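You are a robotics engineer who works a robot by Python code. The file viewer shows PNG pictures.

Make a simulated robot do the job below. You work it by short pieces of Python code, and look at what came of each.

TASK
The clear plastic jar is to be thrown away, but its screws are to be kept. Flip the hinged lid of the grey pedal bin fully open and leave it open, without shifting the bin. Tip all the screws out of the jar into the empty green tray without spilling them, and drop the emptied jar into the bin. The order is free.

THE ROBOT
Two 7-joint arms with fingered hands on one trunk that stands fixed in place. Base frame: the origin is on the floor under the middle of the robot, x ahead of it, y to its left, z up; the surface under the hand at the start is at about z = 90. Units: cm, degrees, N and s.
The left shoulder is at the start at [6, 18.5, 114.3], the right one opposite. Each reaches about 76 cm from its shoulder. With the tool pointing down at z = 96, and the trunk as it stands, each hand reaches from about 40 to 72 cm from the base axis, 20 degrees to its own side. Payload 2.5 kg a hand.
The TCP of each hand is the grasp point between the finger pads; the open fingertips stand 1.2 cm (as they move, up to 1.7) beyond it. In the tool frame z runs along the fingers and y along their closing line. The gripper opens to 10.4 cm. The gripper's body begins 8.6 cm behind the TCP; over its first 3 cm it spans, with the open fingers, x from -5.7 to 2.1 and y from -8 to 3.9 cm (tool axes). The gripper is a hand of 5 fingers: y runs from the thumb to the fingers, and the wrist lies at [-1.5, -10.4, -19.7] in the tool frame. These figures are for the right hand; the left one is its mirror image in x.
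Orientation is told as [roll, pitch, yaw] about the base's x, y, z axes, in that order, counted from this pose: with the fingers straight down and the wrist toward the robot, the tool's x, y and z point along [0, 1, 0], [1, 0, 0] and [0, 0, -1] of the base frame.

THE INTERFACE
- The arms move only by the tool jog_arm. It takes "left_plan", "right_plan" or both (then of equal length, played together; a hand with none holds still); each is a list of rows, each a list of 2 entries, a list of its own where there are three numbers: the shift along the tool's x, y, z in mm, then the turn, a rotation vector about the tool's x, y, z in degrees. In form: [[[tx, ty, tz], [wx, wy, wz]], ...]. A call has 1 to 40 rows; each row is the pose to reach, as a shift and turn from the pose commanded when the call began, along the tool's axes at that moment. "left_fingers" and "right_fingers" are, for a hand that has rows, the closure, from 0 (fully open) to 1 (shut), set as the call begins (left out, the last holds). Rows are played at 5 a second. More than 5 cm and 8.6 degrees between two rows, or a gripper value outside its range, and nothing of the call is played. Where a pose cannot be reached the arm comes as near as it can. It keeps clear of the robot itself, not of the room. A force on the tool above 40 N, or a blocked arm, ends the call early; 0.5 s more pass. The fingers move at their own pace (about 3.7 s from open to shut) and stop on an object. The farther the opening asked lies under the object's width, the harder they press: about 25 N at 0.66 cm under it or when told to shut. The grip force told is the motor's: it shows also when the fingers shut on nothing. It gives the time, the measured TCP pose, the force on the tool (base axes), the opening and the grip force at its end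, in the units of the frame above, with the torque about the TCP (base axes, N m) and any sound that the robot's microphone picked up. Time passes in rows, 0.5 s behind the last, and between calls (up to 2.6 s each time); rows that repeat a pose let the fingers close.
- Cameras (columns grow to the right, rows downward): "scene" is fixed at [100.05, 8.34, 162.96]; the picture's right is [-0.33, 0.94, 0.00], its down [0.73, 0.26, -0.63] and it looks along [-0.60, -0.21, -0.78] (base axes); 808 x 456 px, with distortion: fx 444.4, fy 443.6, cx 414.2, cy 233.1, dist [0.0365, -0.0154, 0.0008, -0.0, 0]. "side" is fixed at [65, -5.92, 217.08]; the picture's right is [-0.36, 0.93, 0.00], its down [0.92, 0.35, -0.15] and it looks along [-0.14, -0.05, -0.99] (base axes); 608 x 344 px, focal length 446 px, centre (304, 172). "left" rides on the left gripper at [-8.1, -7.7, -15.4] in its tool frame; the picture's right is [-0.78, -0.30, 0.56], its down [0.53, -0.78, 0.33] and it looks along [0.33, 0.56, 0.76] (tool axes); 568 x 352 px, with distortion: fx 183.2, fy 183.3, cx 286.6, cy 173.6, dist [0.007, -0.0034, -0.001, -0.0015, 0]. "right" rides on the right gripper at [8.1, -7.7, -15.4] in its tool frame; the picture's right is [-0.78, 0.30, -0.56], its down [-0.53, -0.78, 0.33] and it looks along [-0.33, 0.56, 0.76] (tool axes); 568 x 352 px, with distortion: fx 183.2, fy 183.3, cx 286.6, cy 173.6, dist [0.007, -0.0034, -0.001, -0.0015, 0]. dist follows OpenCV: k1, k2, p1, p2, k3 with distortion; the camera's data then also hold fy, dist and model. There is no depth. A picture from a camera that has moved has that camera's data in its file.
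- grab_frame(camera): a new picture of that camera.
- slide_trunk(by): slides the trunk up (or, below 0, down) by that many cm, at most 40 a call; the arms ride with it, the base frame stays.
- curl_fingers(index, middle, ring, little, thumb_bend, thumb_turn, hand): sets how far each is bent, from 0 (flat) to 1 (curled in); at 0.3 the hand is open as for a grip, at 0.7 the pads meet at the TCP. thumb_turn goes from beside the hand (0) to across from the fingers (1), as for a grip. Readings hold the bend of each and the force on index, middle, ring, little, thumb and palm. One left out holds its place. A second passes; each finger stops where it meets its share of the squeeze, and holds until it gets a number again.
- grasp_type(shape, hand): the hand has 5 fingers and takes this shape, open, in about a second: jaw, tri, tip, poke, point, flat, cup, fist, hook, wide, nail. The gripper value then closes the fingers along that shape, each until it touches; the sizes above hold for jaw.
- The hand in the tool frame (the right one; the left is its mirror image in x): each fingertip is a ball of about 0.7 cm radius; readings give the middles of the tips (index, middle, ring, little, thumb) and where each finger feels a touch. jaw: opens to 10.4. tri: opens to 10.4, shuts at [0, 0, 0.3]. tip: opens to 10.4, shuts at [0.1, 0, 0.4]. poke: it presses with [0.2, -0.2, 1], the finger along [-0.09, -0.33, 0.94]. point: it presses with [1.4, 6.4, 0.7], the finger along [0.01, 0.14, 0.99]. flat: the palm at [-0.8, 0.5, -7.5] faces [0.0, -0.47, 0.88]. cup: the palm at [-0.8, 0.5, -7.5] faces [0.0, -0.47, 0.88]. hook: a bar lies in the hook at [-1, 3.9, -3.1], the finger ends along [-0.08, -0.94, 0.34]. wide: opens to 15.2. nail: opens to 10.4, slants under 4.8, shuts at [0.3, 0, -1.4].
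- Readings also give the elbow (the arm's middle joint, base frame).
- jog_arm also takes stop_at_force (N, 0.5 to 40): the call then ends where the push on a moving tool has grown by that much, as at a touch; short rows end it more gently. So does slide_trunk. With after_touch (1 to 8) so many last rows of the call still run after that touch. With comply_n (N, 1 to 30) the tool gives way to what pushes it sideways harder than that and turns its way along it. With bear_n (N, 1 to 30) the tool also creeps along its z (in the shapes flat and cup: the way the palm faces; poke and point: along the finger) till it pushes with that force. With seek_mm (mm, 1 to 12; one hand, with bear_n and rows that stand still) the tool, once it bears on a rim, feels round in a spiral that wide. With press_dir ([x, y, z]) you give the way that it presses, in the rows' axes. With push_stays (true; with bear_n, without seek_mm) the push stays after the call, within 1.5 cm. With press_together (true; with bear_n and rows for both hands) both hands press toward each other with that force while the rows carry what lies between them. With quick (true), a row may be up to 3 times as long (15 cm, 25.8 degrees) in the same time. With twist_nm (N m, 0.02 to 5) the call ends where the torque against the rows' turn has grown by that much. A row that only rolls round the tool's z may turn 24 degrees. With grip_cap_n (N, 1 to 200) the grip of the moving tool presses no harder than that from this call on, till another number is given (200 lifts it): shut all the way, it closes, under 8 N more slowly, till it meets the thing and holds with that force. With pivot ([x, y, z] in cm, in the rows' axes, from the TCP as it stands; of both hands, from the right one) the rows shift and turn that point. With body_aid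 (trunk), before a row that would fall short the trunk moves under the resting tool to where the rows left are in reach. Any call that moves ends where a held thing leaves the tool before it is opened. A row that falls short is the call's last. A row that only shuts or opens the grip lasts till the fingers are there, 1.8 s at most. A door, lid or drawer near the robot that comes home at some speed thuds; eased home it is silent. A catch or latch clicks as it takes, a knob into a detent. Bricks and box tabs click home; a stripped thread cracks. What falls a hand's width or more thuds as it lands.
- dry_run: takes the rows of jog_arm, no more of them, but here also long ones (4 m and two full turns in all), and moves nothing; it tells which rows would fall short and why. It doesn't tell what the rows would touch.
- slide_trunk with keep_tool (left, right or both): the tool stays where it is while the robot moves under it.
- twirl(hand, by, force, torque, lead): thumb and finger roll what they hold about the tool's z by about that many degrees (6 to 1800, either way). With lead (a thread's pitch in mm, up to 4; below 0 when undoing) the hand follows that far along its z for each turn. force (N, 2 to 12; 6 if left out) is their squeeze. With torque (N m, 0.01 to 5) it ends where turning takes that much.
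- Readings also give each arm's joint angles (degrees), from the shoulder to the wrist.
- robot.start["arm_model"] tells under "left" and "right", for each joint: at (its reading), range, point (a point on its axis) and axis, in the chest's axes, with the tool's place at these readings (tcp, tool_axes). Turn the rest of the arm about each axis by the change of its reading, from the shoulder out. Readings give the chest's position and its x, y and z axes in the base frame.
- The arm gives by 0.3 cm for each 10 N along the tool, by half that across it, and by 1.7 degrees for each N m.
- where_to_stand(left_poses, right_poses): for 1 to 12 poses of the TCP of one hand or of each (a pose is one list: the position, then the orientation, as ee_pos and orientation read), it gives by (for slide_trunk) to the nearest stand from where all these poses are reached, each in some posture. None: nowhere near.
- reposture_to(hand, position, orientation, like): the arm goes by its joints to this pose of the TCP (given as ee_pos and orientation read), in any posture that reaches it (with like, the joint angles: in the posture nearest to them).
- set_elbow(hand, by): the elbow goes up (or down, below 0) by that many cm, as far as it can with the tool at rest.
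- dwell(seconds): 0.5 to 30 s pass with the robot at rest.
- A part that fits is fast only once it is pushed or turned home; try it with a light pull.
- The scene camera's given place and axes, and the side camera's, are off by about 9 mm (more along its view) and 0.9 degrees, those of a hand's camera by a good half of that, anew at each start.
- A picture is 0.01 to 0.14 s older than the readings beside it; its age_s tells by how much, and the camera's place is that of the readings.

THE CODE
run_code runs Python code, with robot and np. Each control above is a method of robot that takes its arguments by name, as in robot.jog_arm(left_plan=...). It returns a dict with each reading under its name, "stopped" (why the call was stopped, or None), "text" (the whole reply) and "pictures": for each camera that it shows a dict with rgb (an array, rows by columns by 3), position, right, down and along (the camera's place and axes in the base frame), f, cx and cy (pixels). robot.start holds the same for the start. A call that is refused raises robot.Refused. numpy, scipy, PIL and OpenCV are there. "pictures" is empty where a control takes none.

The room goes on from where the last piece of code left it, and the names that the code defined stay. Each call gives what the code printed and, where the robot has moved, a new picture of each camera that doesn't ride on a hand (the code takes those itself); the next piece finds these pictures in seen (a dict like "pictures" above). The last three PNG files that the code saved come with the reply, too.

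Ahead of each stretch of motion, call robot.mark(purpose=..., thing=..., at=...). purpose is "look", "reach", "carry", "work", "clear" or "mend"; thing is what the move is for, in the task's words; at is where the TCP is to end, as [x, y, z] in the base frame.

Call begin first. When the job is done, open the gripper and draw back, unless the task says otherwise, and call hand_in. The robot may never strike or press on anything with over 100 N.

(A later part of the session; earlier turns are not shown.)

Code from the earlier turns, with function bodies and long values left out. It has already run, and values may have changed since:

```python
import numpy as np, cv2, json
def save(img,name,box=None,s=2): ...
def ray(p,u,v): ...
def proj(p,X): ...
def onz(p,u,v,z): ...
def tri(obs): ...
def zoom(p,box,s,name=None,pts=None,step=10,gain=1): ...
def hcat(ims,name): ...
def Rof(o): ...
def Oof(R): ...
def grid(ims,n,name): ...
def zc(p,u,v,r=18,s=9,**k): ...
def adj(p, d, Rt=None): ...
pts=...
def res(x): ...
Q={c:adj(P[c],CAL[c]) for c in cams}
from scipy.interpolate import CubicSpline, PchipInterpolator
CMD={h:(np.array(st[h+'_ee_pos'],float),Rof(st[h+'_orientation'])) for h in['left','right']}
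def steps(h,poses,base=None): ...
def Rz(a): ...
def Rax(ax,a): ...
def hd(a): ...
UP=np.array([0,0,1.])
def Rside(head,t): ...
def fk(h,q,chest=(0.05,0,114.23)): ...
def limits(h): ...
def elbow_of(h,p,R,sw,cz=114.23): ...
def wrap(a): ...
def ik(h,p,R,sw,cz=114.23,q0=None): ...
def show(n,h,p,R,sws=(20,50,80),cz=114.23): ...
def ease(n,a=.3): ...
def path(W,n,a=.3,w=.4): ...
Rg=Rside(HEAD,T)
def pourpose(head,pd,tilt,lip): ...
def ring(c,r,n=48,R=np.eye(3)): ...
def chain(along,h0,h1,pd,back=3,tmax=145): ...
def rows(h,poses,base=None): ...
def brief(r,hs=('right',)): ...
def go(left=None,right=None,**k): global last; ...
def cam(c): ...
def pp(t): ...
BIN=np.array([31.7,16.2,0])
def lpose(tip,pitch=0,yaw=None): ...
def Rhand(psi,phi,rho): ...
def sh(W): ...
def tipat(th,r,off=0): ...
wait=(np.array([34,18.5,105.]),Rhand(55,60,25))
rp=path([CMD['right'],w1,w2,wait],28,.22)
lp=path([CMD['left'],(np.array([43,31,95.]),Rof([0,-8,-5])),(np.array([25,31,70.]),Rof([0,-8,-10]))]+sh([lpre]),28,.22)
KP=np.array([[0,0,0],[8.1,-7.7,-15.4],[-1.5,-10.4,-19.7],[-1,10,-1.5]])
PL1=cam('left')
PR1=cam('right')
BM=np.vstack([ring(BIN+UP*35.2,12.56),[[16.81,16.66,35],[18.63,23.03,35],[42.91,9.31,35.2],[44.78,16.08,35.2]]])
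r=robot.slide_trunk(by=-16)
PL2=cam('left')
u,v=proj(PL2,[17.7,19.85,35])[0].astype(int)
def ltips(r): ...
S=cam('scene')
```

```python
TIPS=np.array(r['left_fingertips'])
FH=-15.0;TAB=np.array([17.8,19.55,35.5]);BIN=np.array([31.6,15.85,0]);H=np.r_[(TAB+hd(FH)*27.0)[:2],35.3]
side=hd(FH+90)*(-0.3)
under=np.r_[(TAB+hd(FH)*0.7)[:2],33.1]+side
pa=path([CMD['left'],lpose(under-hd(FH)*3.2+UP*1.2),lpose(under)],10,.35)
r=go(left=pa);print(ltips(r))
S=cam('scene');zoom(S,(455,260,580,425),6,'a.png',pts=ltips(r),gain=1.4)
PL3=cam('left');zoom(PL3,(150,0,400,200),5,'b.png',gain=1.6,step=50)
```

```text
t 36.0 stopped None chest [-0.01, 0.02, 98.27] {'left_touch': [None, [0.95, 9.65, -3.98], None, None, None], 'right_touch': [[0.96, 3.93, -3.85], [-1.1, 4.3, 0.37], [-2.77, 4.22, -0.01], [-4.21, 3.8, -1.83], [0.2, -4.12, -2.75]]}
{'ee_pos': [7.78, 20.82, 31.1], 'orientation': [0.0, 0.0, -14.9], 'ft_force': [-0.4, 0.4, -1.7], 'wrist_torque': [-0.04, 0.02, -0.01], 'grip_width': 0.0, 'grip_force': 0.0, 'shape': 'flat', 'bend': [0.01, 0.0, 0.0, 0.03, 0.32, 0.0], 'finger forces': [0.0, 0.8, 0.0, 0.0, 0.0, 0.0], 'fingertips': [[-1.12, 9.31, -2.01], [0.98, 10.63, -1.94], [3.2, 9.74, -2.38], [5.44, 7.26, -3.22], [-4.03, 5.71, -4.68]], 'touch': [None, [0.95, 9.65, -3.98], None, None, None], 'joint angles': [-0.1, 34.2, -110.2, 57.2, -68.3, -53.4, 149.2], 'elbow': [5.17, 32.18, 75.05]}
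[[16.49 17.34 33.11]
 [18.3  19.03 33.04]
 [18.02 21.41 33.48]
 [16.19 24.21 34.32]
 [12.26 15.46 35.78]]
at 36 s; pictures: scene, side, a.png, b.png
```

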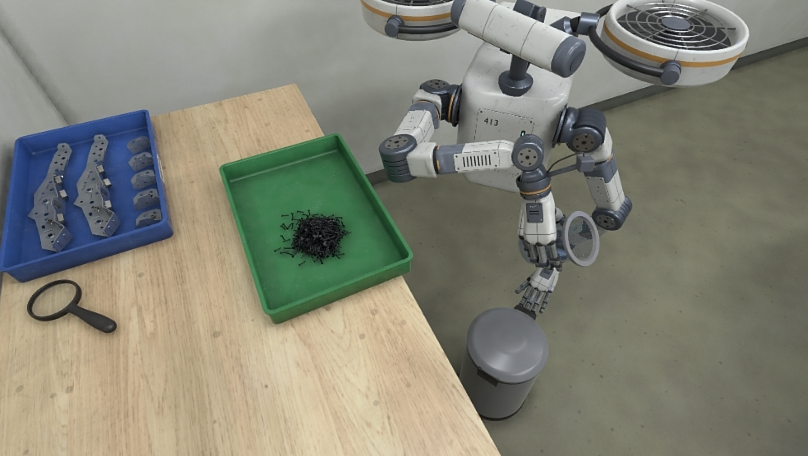

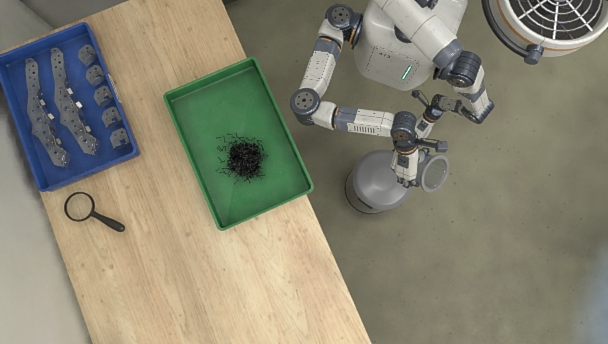

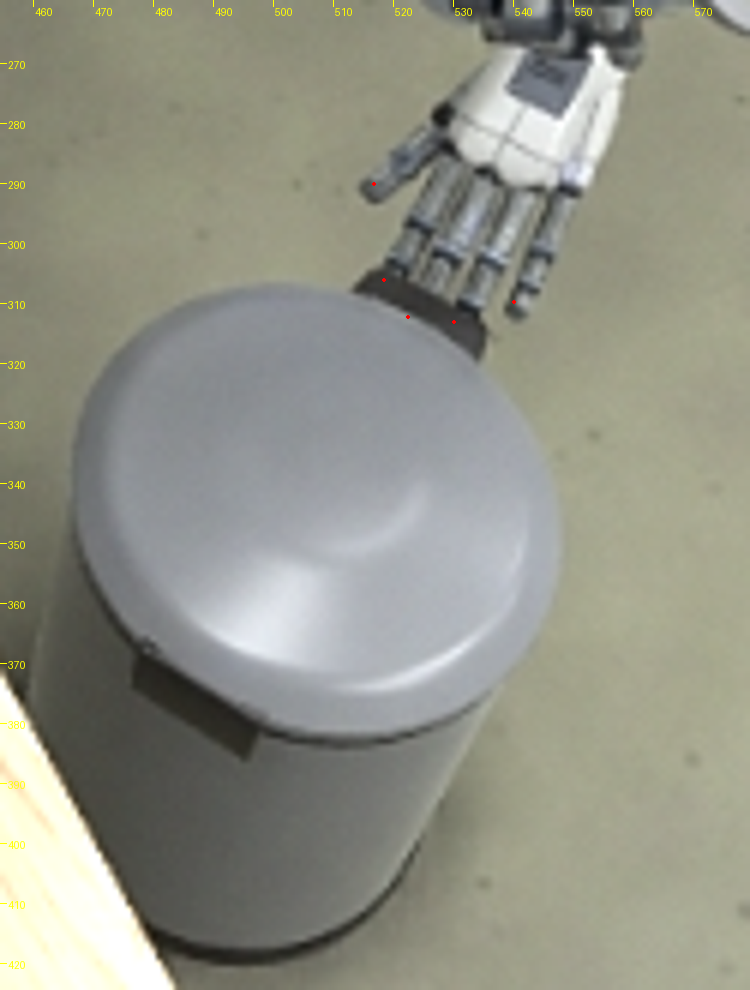

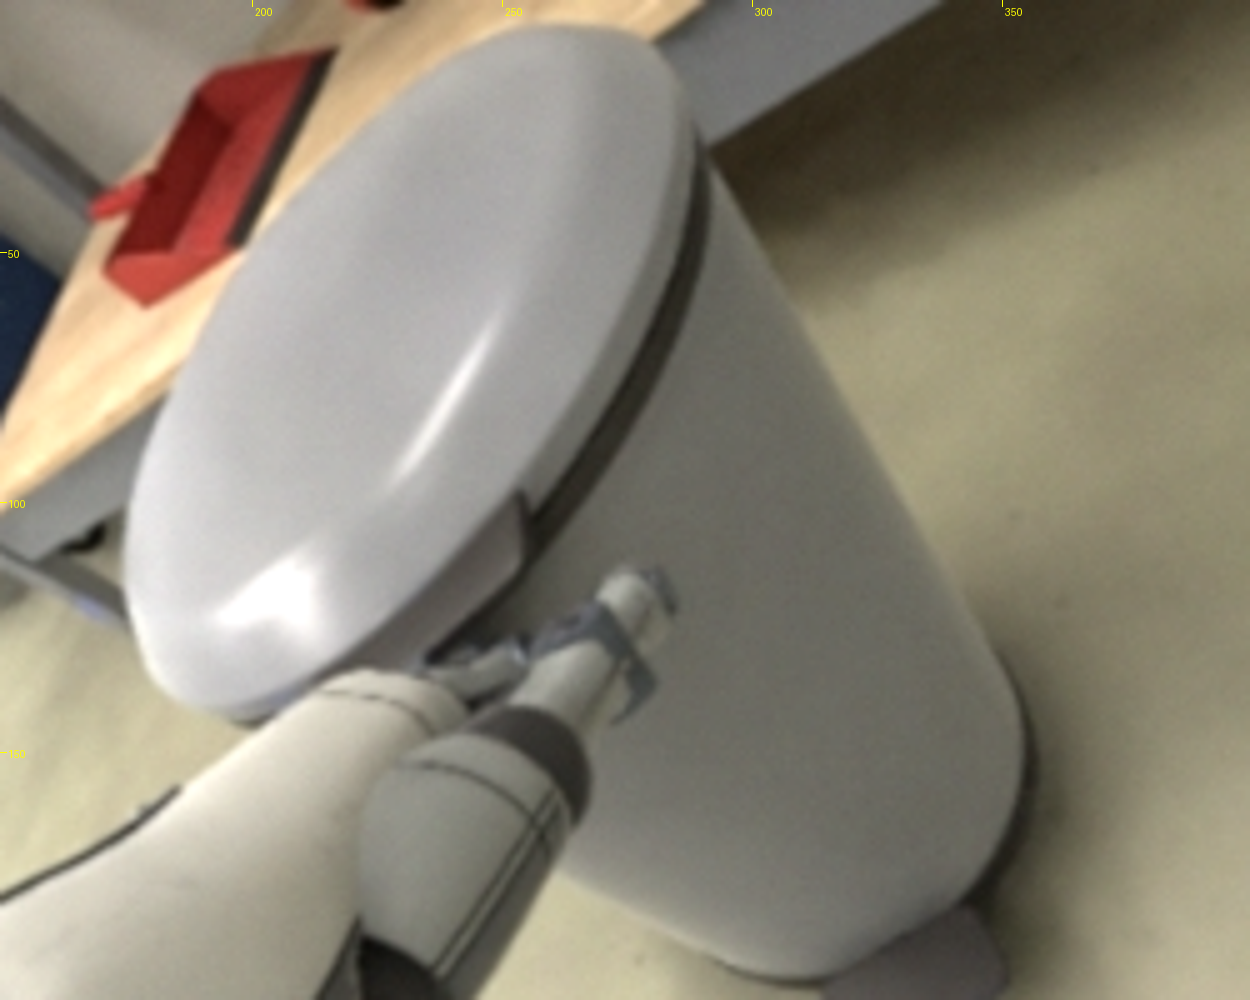

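```python
rr=PchipInterpolator([0,8,20,35,50,120],[26.3,26.1,24.6,23.6,23.4,23.4])
of=PchipInterpolator([0,8,20,35,50,120],[2.2,2.2,2.2,1.5,1.0,1.0])
def la(t): return lpose(tipat(t,rr(t),of(t))+side,-max(0,t-15)/5)
ts=55*ease(18,.3)
pa=[la(t) for t in ts]
tx=robot.dry_run(left_plan=rows('left',pa+[la(t) for t in range(60,116,5)]))['text'];print(tx)
if tx.startswith('every'):
    robot.mark(purpose='work',thing='lid of the grey pedal bin',at=la(100)[0].round(1).tolist())
    r=go(left=pa);print(ltips(r))
    S=cam('scene');zoom(S,(440,220,600,425),5,'a.png',pts=ltips(r),gain=1.4)
    PL4=cam('left');zoom(PL4,(100,0,450,300),4,'b.png',gain=1.6,step=50)
```

```text
every row is in reach
left fingertips at the last pose, as now bent (base frame): [[50.7, 8.2, 56.7], [52.4, 9.9, 56.9], [52.0, 12.3, 57.1], [50.1, 15.1, 57.1], [45.8, 6.4, 57.9]]
t 40.0 stopped None chest [-0.01, 0.02, 98.32] {'left_touch': [None, [1.05, 11.24, -2.27], None, None, None], 'right_touch': [[0.96, 3.87, -3.86], [-1.08, 4.36, 0.39], [-2.81, 4.33, 0.04], [-4.19, 3.83, -1.82], [0.24, -4.06, -2.72]]}
{'ee_pos': [19.71, 17.66, 50.53], 'orientation': [-0.1, -7.7, -15.0], 'ft_force': [-1.0, 0.8, 0.3], 'wrist_torque': [0.02, 0.1, 0.0], 'grip_width': 0.0, 'grip_force': 0.0, 'shape': 'flat', 'bend': [0.01, 0.0, 0.0, 0.02, 0.32, 0.0], 'finger forces': [0.0, 0.8, 0.1, 0.1, 0.0, 0.1], 'fingertips': [[-1.12, 9.31, -2.01], [1.14, 10.67, -2.02], [3.33, 10.0, -2.61], [5.44, 7.26, -3.22], [-4.03, 5.71, -4.68]], 'touch': [None, [1.05, 11.24, -2.27], None, None, None], 'joint angles': [16.7, 65.2, -105.9, 120.1, -51.5, -58.8, 111.8], 'elbow': [9.22, 42.11, 85.64]}
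[[28.07 14.26 53.77]
 [29.96 16.1  53.96]
 [29.81 18.41 54.45]
 [27.65 21.17 54.68]
 [23.53 12.47 55.94]]
at 40 s; pictures: scene, side, a.png, b.png
```

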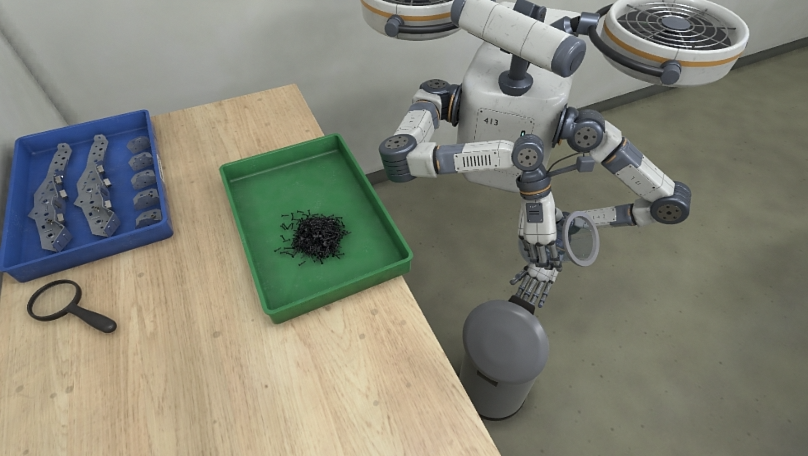

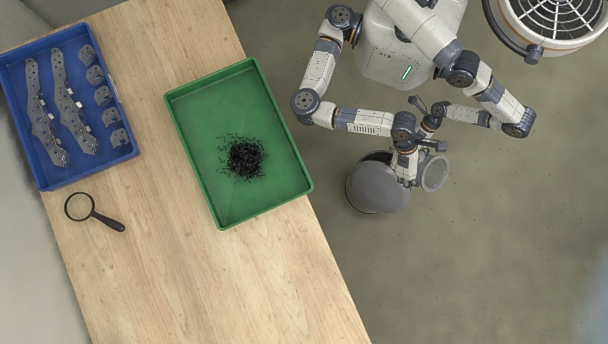

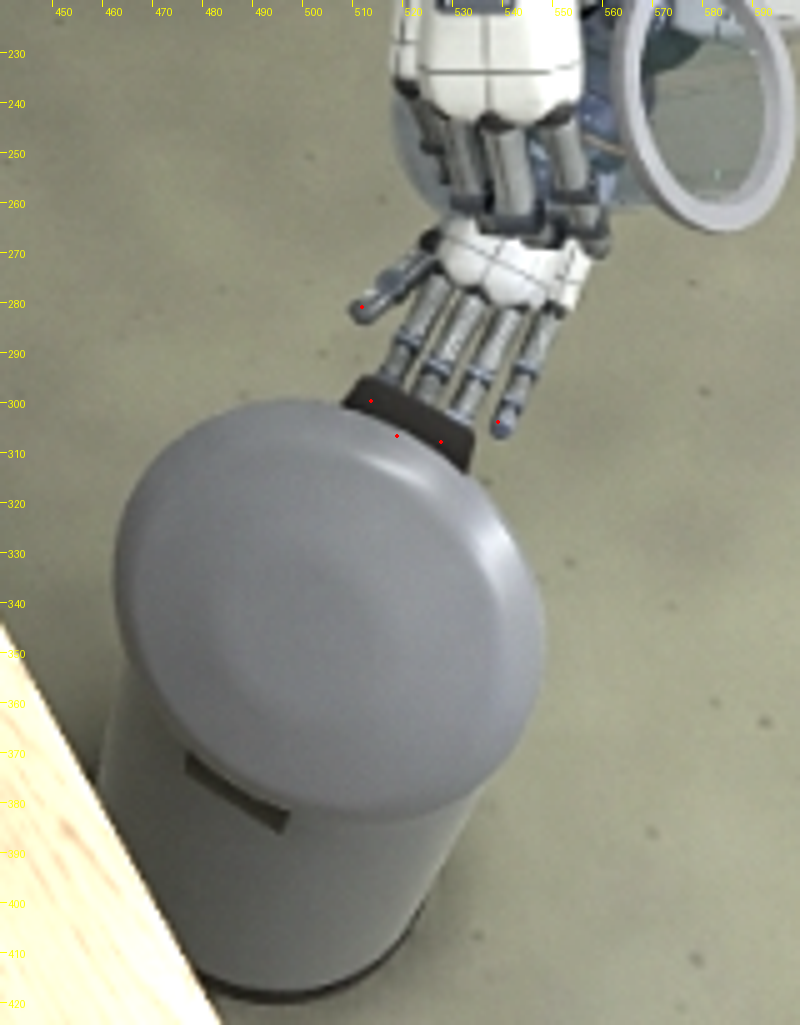

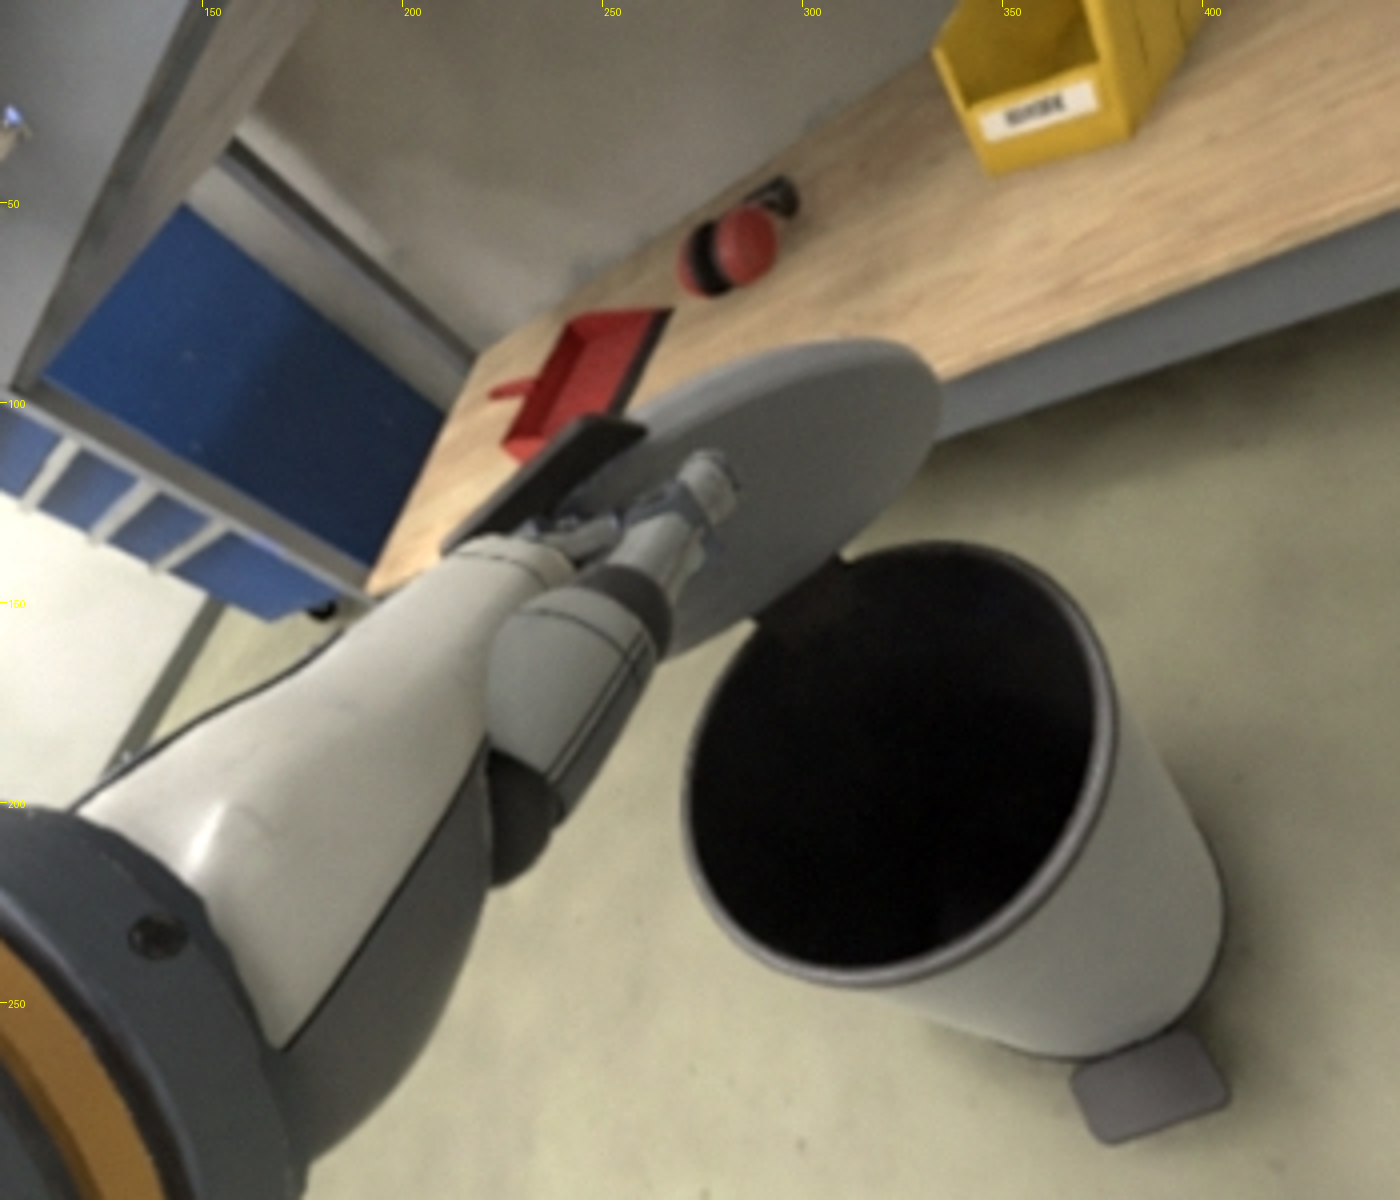

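```python
pa=[la(t) for t in 55+41*ease(14,.4)]
r=go(left=pa);print(ltips(r));print(r['text'][:200], [l for l in r['text'].split('\n') if 'sound' in l or 'micro' in l])
S=cam('scene');D=cam('side')
hcat([zoom(S,(430,270,580,440),5,pts=ltips(r),gain=1.4),zoom(D,(325,135,435,245),7,pts=ltips(r),gain=1.4)],'a.png')
PL5=cam('left');zoom(PL5,(150,40,480,352),4,'b.png',gain=1.6,step=50)
```

```text
t 43.3 stopped None chest [-0.04, 0.02, 98.3] {'left_touch': [None, [0.92, 11.25, -1.69], None, None, None], 'right_touch': [[1.0, 3.96, -3.89], [-1.18, 4.36, 0.41], [-2.83, 4.34, -0.08], [-4.29, 3.83, -1.8], [0.17, -4.13, -2.73]]}
{'ee_pos': [35.52, 13.35, 54.09], 'orientation': [0.0, -17.0, -14.9], 'ft_force': [-5.5, 1.3, 1.8], 'wrist_torque': [-0.1, -0.44, 0.03], 'grip_width': 0.0, 'grip_force': 0.1, 'shape': 'flat', 'bend': [0.01, 0.01, 0.0, 0.02, 0.32, 0.0], 'finger forces': [0.1, 5.6, 0.0, 0.1, 0.0, 0.1], 'fingertips': [[-1.12, 9.31, -2.01], [1.05, 10.47, -1.9], [3.33, 10.0, -2.61], [5.37, 7.41, -3.32], [-4.03, 5.71, -4.68]], 'touch': [None, [0.92, 11.25, -1.69], None, None, None], 'joint angles': [32.2, 56.3, -95.8, 114.7, -33.7, -51.7, 101.2], 'elbow': [14.77, 39.7, 84.22]}
[[43.27 10.13 58.73]
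 [44.93 11.93 58.97]
 [44.88 14.31 59.51]
 [42.81 16.97 59.43]
 [38.44  8.4  60.23]]
time: 43.3
left_ee_pos: [35.52, 13.35, 54.09]
left_orientation: [0.0, -17.0, -14.9]
left_ft_force: [-5.5, 1.3, 1.8]
left_wrist_torque: [-0.1, -0.44, 0.03]
left_grip_width: 0.0
left_grip_force: 0.1
lef []
at 43 s; pictures: scene, side, a.png, b.png
```

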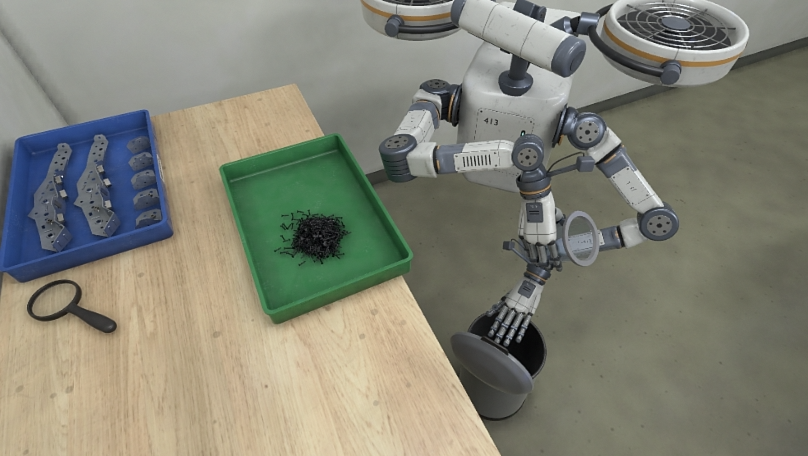

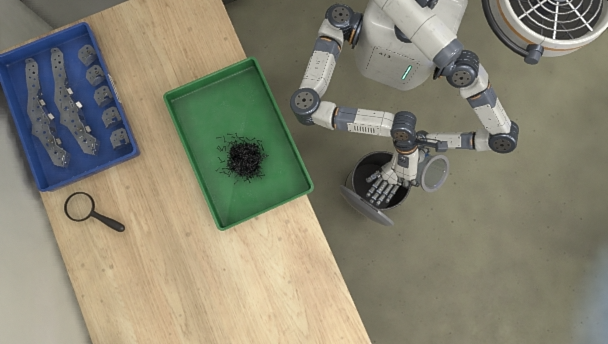

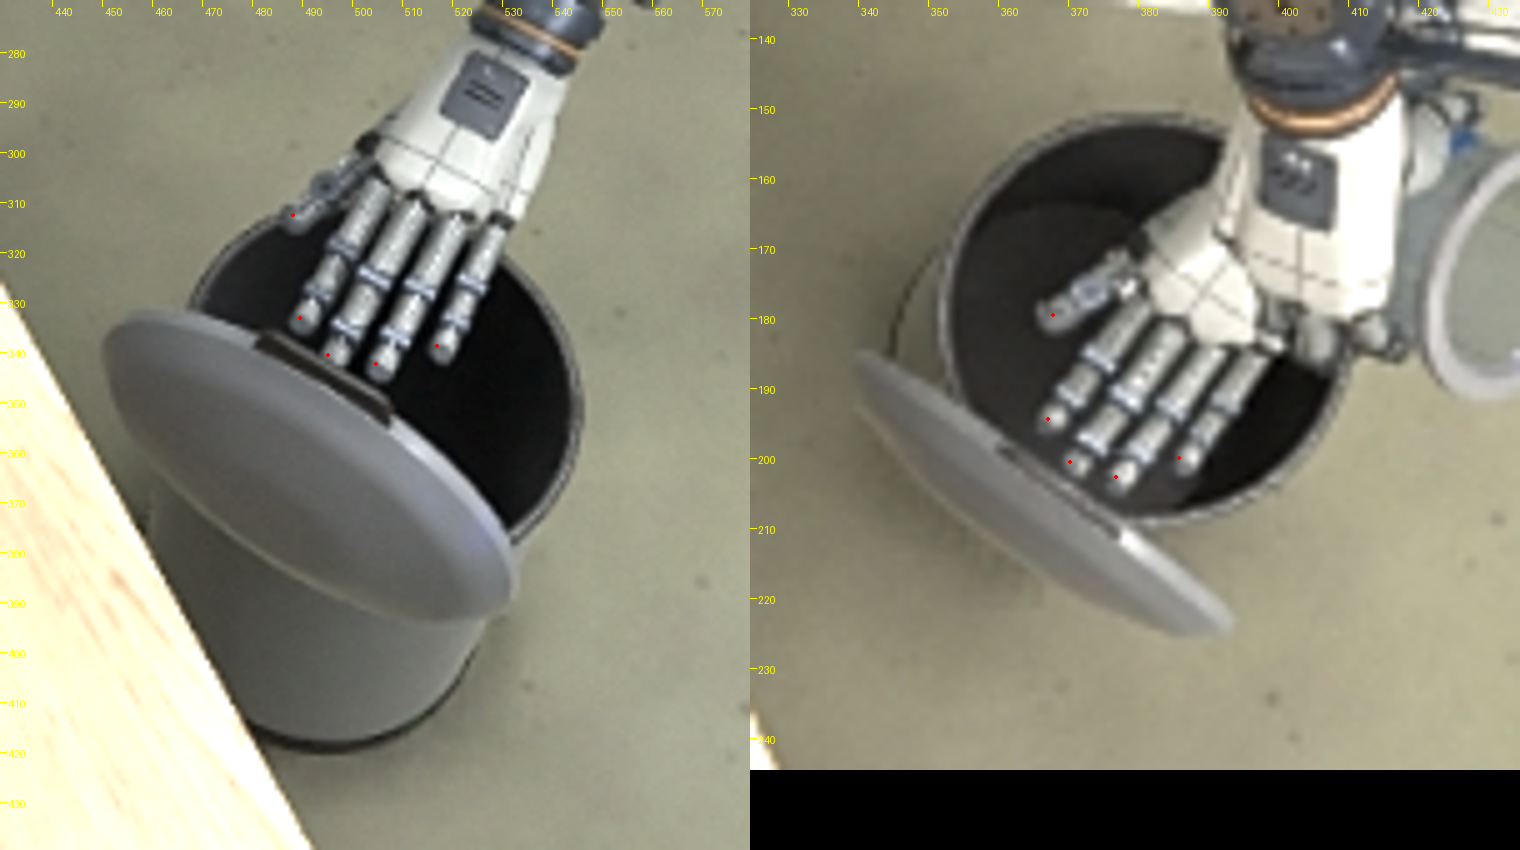

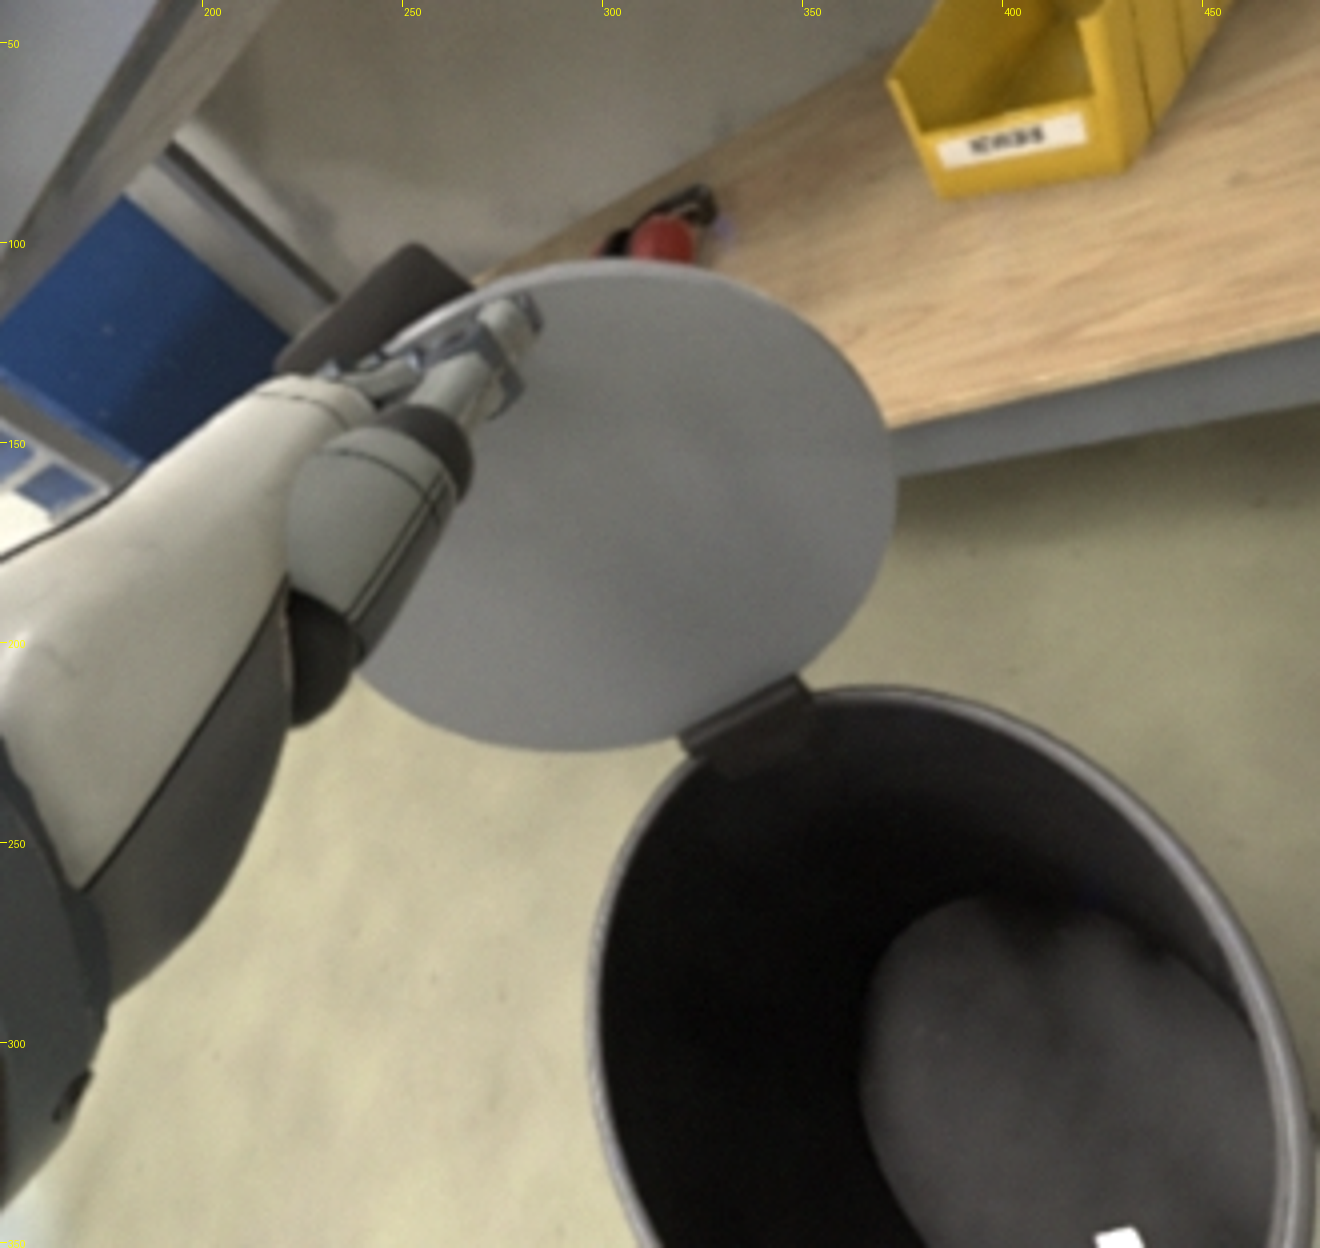

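```python
robot.mark(purpose='clear',thing='lid of the grey pedal bin',at=[26,42,66])
p,R=CMD['left']
pa=[(p-hd(FH)*d+UP*d*.1,R) for d in [.15,.4,.75,1.2,1.9,2.8,3.7,4.2]]
r=go(left=pa)
S2=cam('scene');D2=cam('side')
RM=np.vstack([ring([31.56,16.08,0.38],12.82)])
grid([zoom(q,(440,295,560,430),4,gain=1.4,pts=RM) for q in(Q['scene'],S,S2)]+[zoom(q,(330,135,425,230),5,gain=1.4,pts=RM) for q in(Q['side'],D,D2)],3,'a.png')
PL6=cam('left');zoom(PL6,(150,40,480,352),4,'b.png',gain=1.6,step=50,pts=ring(BIN+UP*34.4,12.3))
```

```text
t 45.4 stopped None chest [0.01, -0.07, 98.31] {'right_touch': [[1.01, 3.93, -3.93], [-1.1, 4.33, 0.41], [-2.78, 4.34, 0.02], [-4.19, 3.74, -1.84], [0.18, -4.1, -2.74]]}
{'ee_pos': [31.49, 14.37, 54.43], 'orientation': [0.2, -16.2, -14.9], 'ft_force': [-0.5, 0.3, 0.8], 'wrist_torque': [0.0, 0.0, -0.02], 'grip_width': 0.0, 'grip_force': 0.2, 'shape': 'flat', 'bend': [0.01, 0.01, 0.0, 0.02, 0.32, 0.0], 'finger forces': [0.0, 0.0, 0.0, 0.0, 0.1, 0.1], 'fingertips': [[-1.02, 9.42, -2.09], [1.13, 10.27, -1.49], [3.33, 10.0, -2.61], [5.51, 7.34, -3.32], [-4.03, 5.71, -4.68]], 'joint angles': [28.6, 60.6, -98.7, 120.0, -39.6, -55.1, 103.9], 'elbow': [12.77, 40.75, 85.24]}
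at 45 s; pictures: scene, side, a.png, b.png
```

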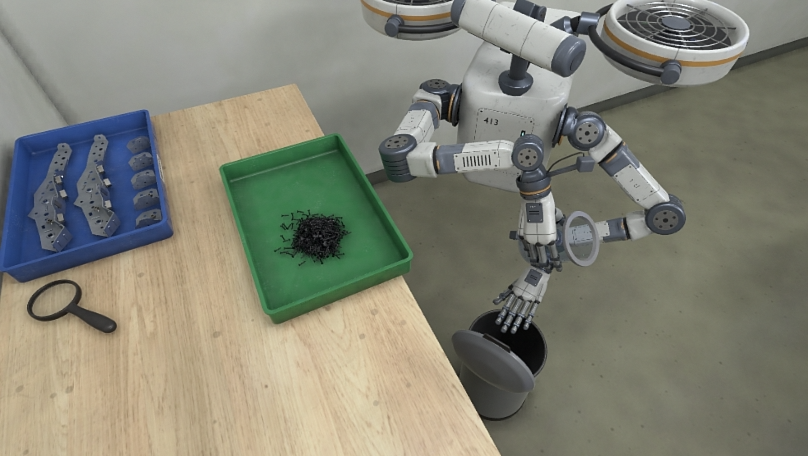

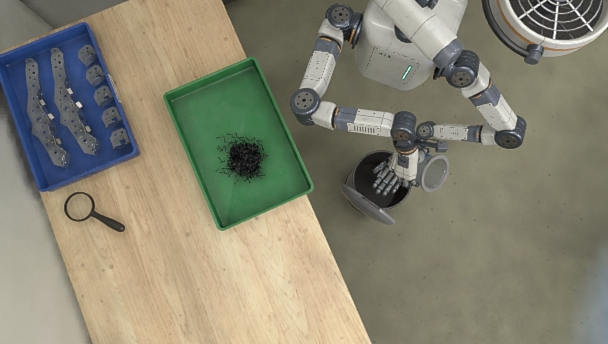

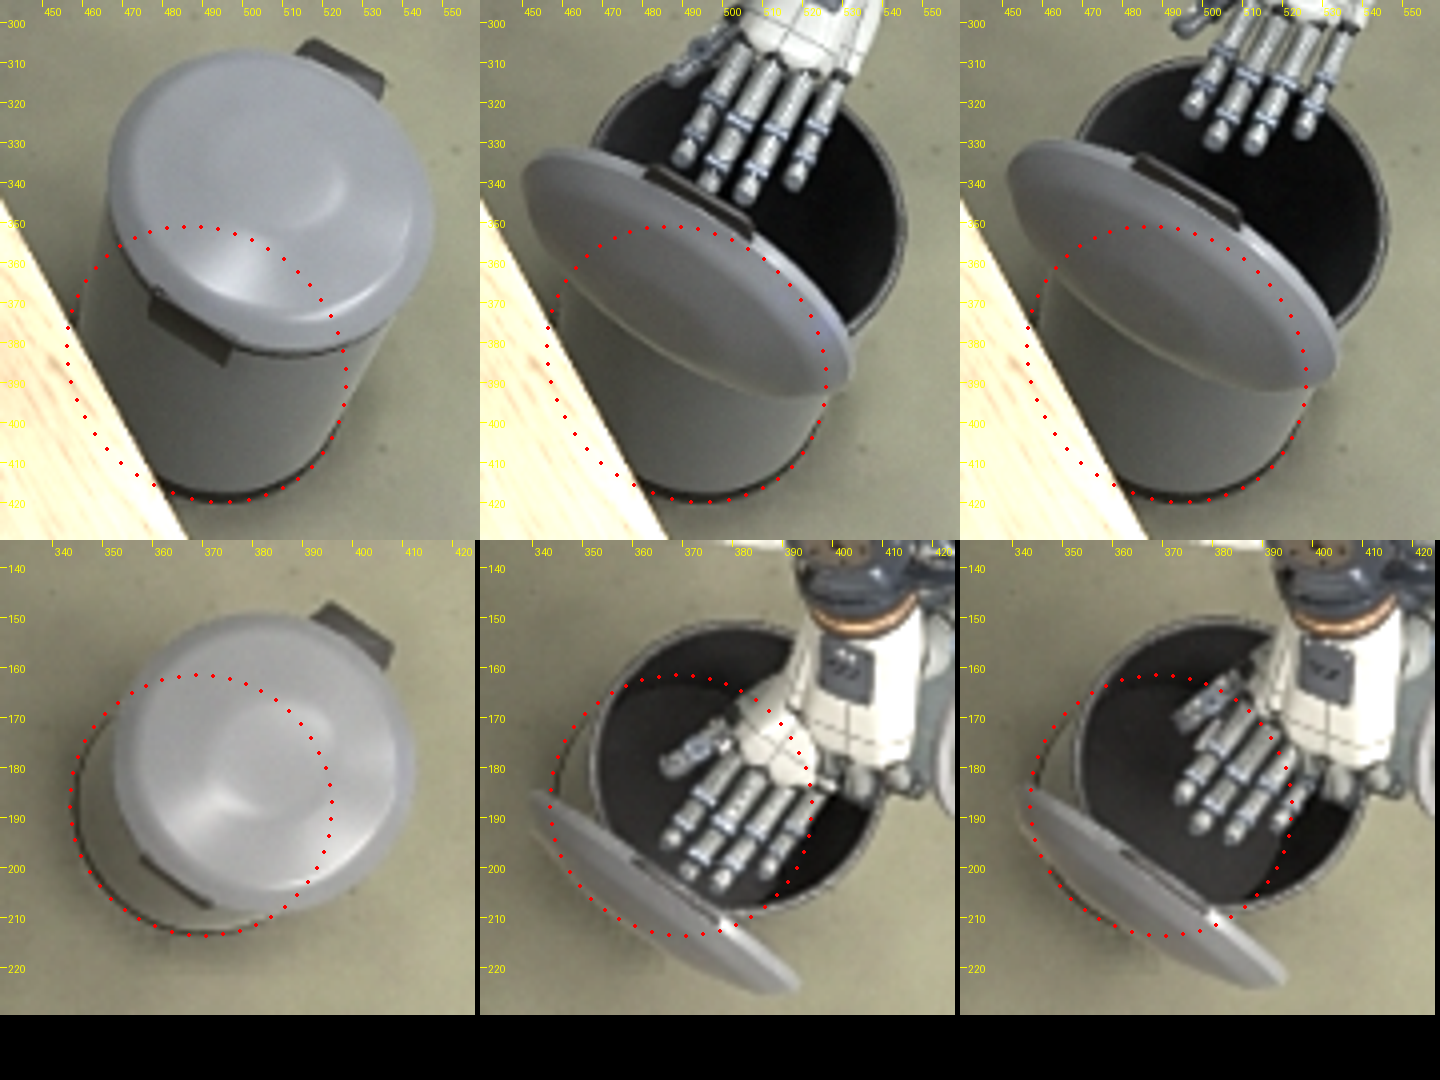

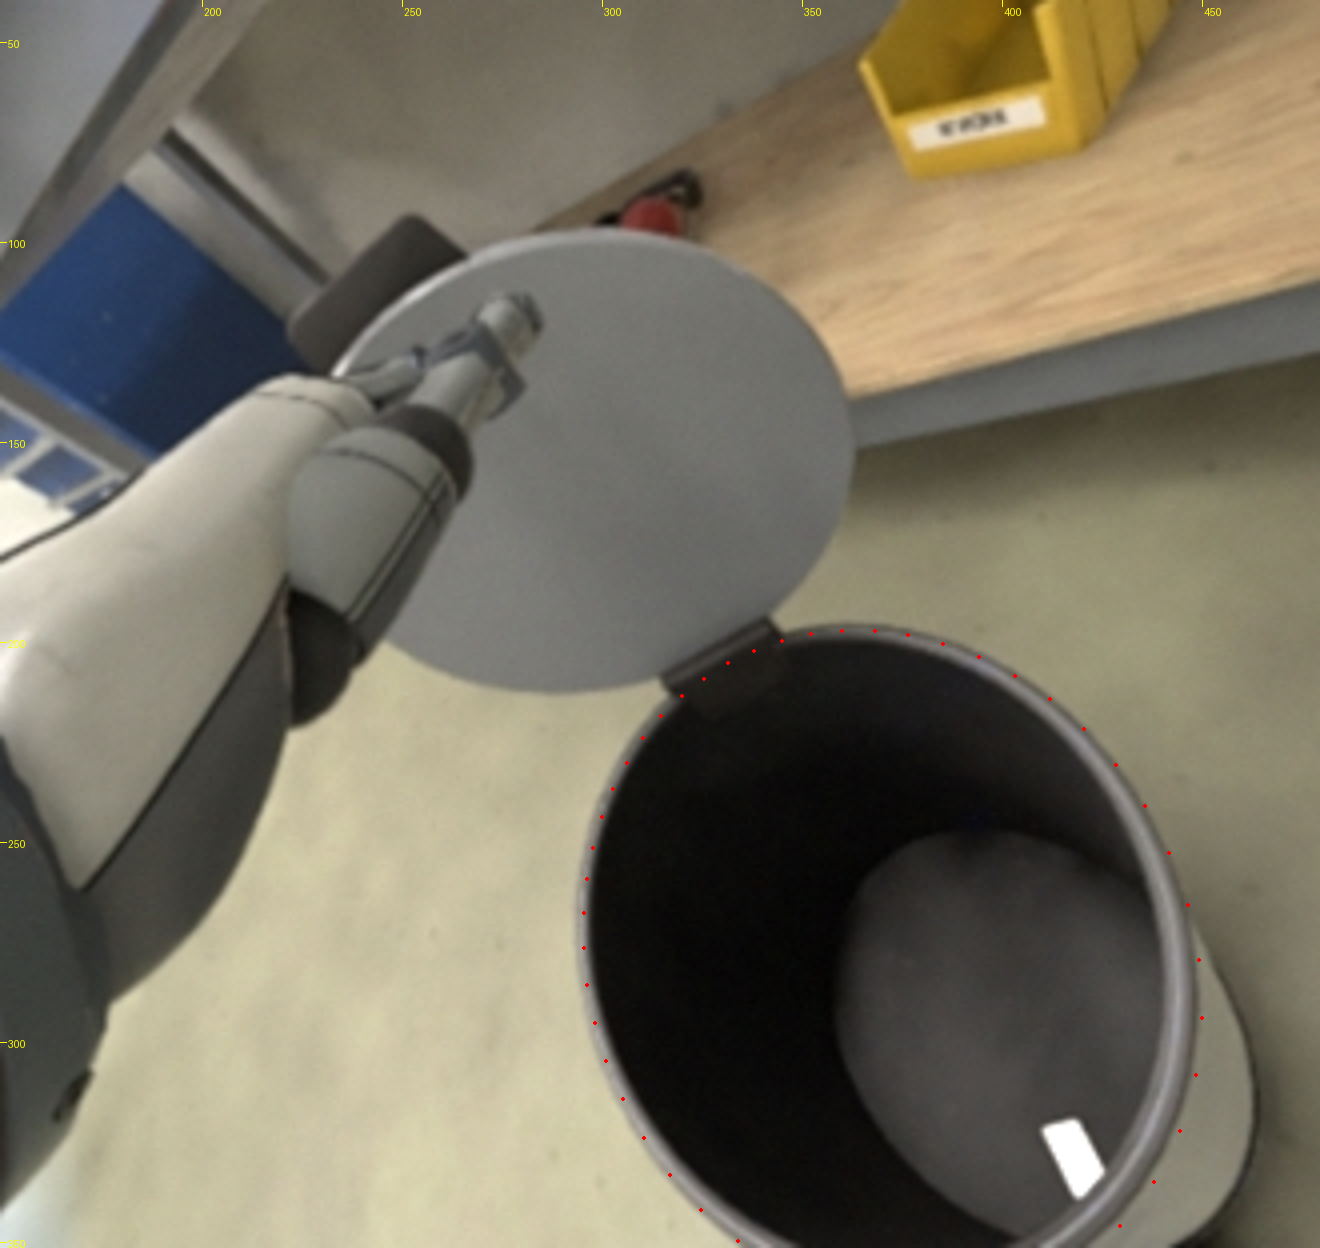

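```python
BIN=np.array([31.8,16.0,0]);D2Z=15
Rd=Rhand(60,65,22)
JC=np.array([0.3,0.1,-1.4])
above=(BIN-hd(FH)*0.5+UP*(33+D2Z)-Rd@JC,Rd)
rp=path([CMD['right'],(np.array([33,20.5,78.]),Rhand(55,62,25)),(np.array([31.8,18.5,62.]),Rhand(58,64,23)),above],18,.3)
rp=[CMD['right']]*2+rp
lp=path([CMD['left'],(np.array([27,24,56.]),Rof([0,-12,-8])),(np.array([22,45,57.]),Rof([0,-5,5]))],13,.35);lp+= [lp[-1]]*7
print(steps('right',rp),steps('left',lp))
for (p,R),(pl,Rl) in list(zip(rp,lp))[1::2]:
    E=np.array([elbow_of('right',p,R,sw,98.3)[0] for sw in(50,65,80,95)])
    print(p,(59.7-(E[:,0]-E[:,1]))/1.414,E[:,2].round(),round(min(np.linalg.norm(pl+Rl@(i*[-1,1,1])-p-R@j) for i in KP for j in KP)))
print(robot.dry_run(left_plan=rows('left',lp),right_plan=rows('right',rp))['text'])
ax=Rd@Rg.T@UP;print('jar axis',ax)
c=above[0]+Rd@JC;B=np.stack([np.cross(ax,UP)/np.linalg.norm(np.cross(ax,UP)),np.cross(ax,np.cross(ax,UP))/np.linalg.norm(np.cross(ax,UP)),ax],1)
J=np.vstack([ring(c+ax*6.8,5.6,R=B),ring(c-ax*6.8,4.5,R=B)]);print('jar max radius',np.linalg.norm((J-BIN)[:,:2],axis=1).max())
for k in [[2.3,8.3,-3],[-5.8,8,-3],[0,-8.3,0],[8.1,-7.7,-15.4],[-1.5,-10.4,-19.7],[-5.7,-8,-11]]:
    X=above[0]+Rd@k-UP*D2Z;print(k,X,round(np.linalg.norm((X-BIN)[:2]),1))
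```

```text
(np.float64(3.037704019838147), np.float64(0.5063631368467348)) (np.float64(3.3089390966024332), np.float64(2.402822685409872))
[34.  18.5 89. ] [8.03 6.55 6.35 7.43] [ 96. 100. 105. 110.] 26
[33.83 19.03 87.21] [8.64 6.97 6.56 7.45] [ 94.  99. 104. 108.] 26
[33.41 20.07 82.7 ] [10.37  8.18  7.21  7.54] [ 90.  94.  99. 104.] 23
[32.91 20.48 76.89] [12.7   9.84  8.1   7.62] [84. 88. 93. 98.] 21
[32.45 19.9  70.92] [14.97 11.52  9.08  7.82] [80. 83. 87. 92.] 22
[32.02 18.94 64.94] [17.09 13.3  10.37  8.52] [76. 79. 82. 86.] 26
[31.57 18.1  58.97] [19.06 15.2  12.08  9.89] [74. 76. 79. 82.] 26
[31.12 17.3  53.12] [20.66 17.01 13.95 11.69] [73. 75. 77. 79.] 25
[30.76 16.66 48.58] [21.7  18.39 15.57 13.43] [73. 74. 76. 78.] 26
[30.62 16.4  46.78] [22.08 18.96 16.28 14.23] [73. 74. 75. 77.] 26
every row is in reach
left fingertips at the last pose, as now bent (base frame): [[31.1, 44.6, 60.0], [31.9, 46.9, 59.5], [31.3, 49.0, 60.6], [28.3, 51.0, 61.0], [27.5, 41.3, 62.3]]
right fingertips at the last pose, as now bent (base frame): [[35.4, 17.6, 44.6], [34.6, 16.0, 44.2], [34.7, 14.3, 43.8], [34.9, 12.5, 44.4], [26.0, 16.2, 48.6]]
jar axis [0.24 0.7  0.67]
jar max radius 8.89435790540056
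[2.3, 8.3, -3] [39.59 18.02 31.68] 8.0
[-5.8, 8, -3] [38.55 10.58 28.63] 8.7
[0, -8.3, 0] [23.11 15.7  35.24] 8.7
[8.1, -7.7, -15.4] [30.81 17.09 50.79] 1.5
[-1.5, -10.4, -19.7] [29.23  6.38 51.68] 10.0
[-5.7, -8, -11] [27.39  6.17 41.9 ] 10.8
at 45 s; pictures: scene, side
```

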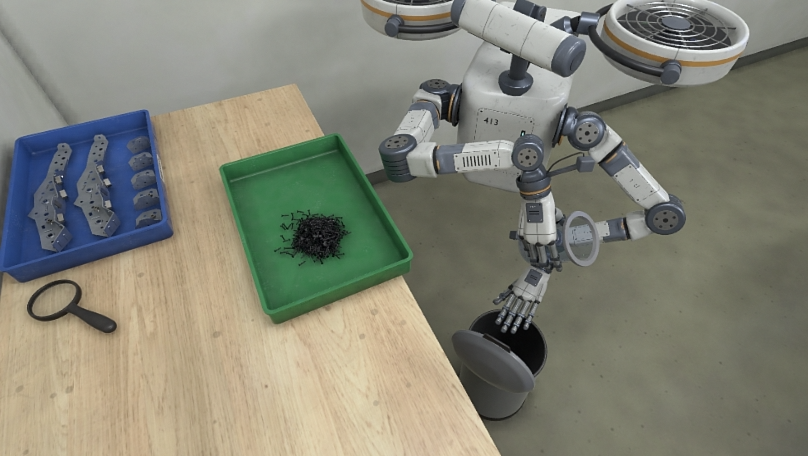

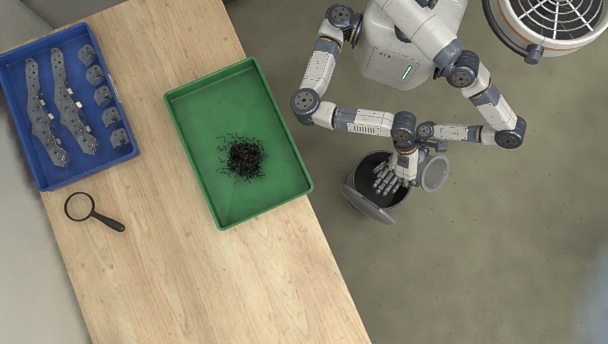

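```python
robot.mark(purpose='carry',thing='emptied jar',at=(above[0]-UP*D2Z).round(1).tolist())
r=go(left=lp,right=rp)
S=cam('scene');D=cam('side')
hcat([zoom(S,(430,240,580,440),4,gain=1.4),zoom(D,(325,125,435,245),7,gain=1.4)],'a.png')
PL6=cam('left');zoom(PL6,(200,0,568,300),3,'b.png',gain=1.6,step=50,pts=J)
zoom(cam('right'),(0,0,568,352),2,'c.png',gain=1.4,step=50,pts=J-UP*D2Z)
```

```text
t 49.8 stopped None chest [0.01, -0.07, 98.27] {'right_touch': [[1.01, 3.91, -3.89], [-1.14, 4.34, 0.44], [-2.76, 4.26, -0.02], [-4.16, 3.81, -1.86], [0.17, -4.12, -2.7]]}
{'ee_pos': [22.01, 44.64, 57.09], 'orientation': [-0.1, -5.1, 5.2], 'ft_force': [-0.7, 0.5, 0.0], 'wrist_torque': [0.04, 0.02, -0.04], 'grip_width': 0.0, 'grip_force': 0.0, 'shape': 'flat', 'bend': [0.01, 0.01, 0.0, 0.02, 0.32, 0.0], 'finger forces': [0.0, 0.0, 0.0, 0.1, 0.0, 0.0], 'fingertips': [[-1.02, 9.42, -2.09], [1.13, 10.27, -1.49], [3.33, 10.0, -2.61], [5.51, 7.34, -3.32], [-4.03, 5.71, -4.68]], 'joint angles': [26.1, 101.7, -103.7, 105.8, -78.5, -30.2, 169.2], 'elbow': [3.89, 45.28, 101.31]}
{'ee_pos': [30.69, 16.45, 46.85], 'orientation': [25.6, 24.5, 5.1], 'ft_force': [-0.7, -1.3, -1.0], 'wrist_torque': [-0.06, -0.03, -0.01], 'grip_width': 8.75, 'grip_force': 22.4, 'shape': 'wide', 'bend': [0.34, 0.39, 0.38, 0.42, 0.35, 0.98], 'finger forces': [21.0, 8.2, 2.0, 1.1, 31.6, 0.1], 'fingertips': [[0.62, 5.43, 0.43], [-1.06, 4.68, 0.42], [-2.81, 4.87, 0.04], [-4.17, 4.58, -1.29], [0.0, -4.84, 0.41]], 'touch': [[1.01, 3.91, -3.89], [-1.14, 4.34, 0.44], [-2.76, 4.26, -0.02], [-4.16, 3.81, -1.86], [0.17, -4.12, -2.7]], 'joint angles': [48.3, -1.5, -108.8, 67.3, -143.2, 40.6, -75.9], 'elbow': [25.89, -16.03, 79.8]}
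at 50 s; pictures: scene, side, a.png, b.png, c.png
```

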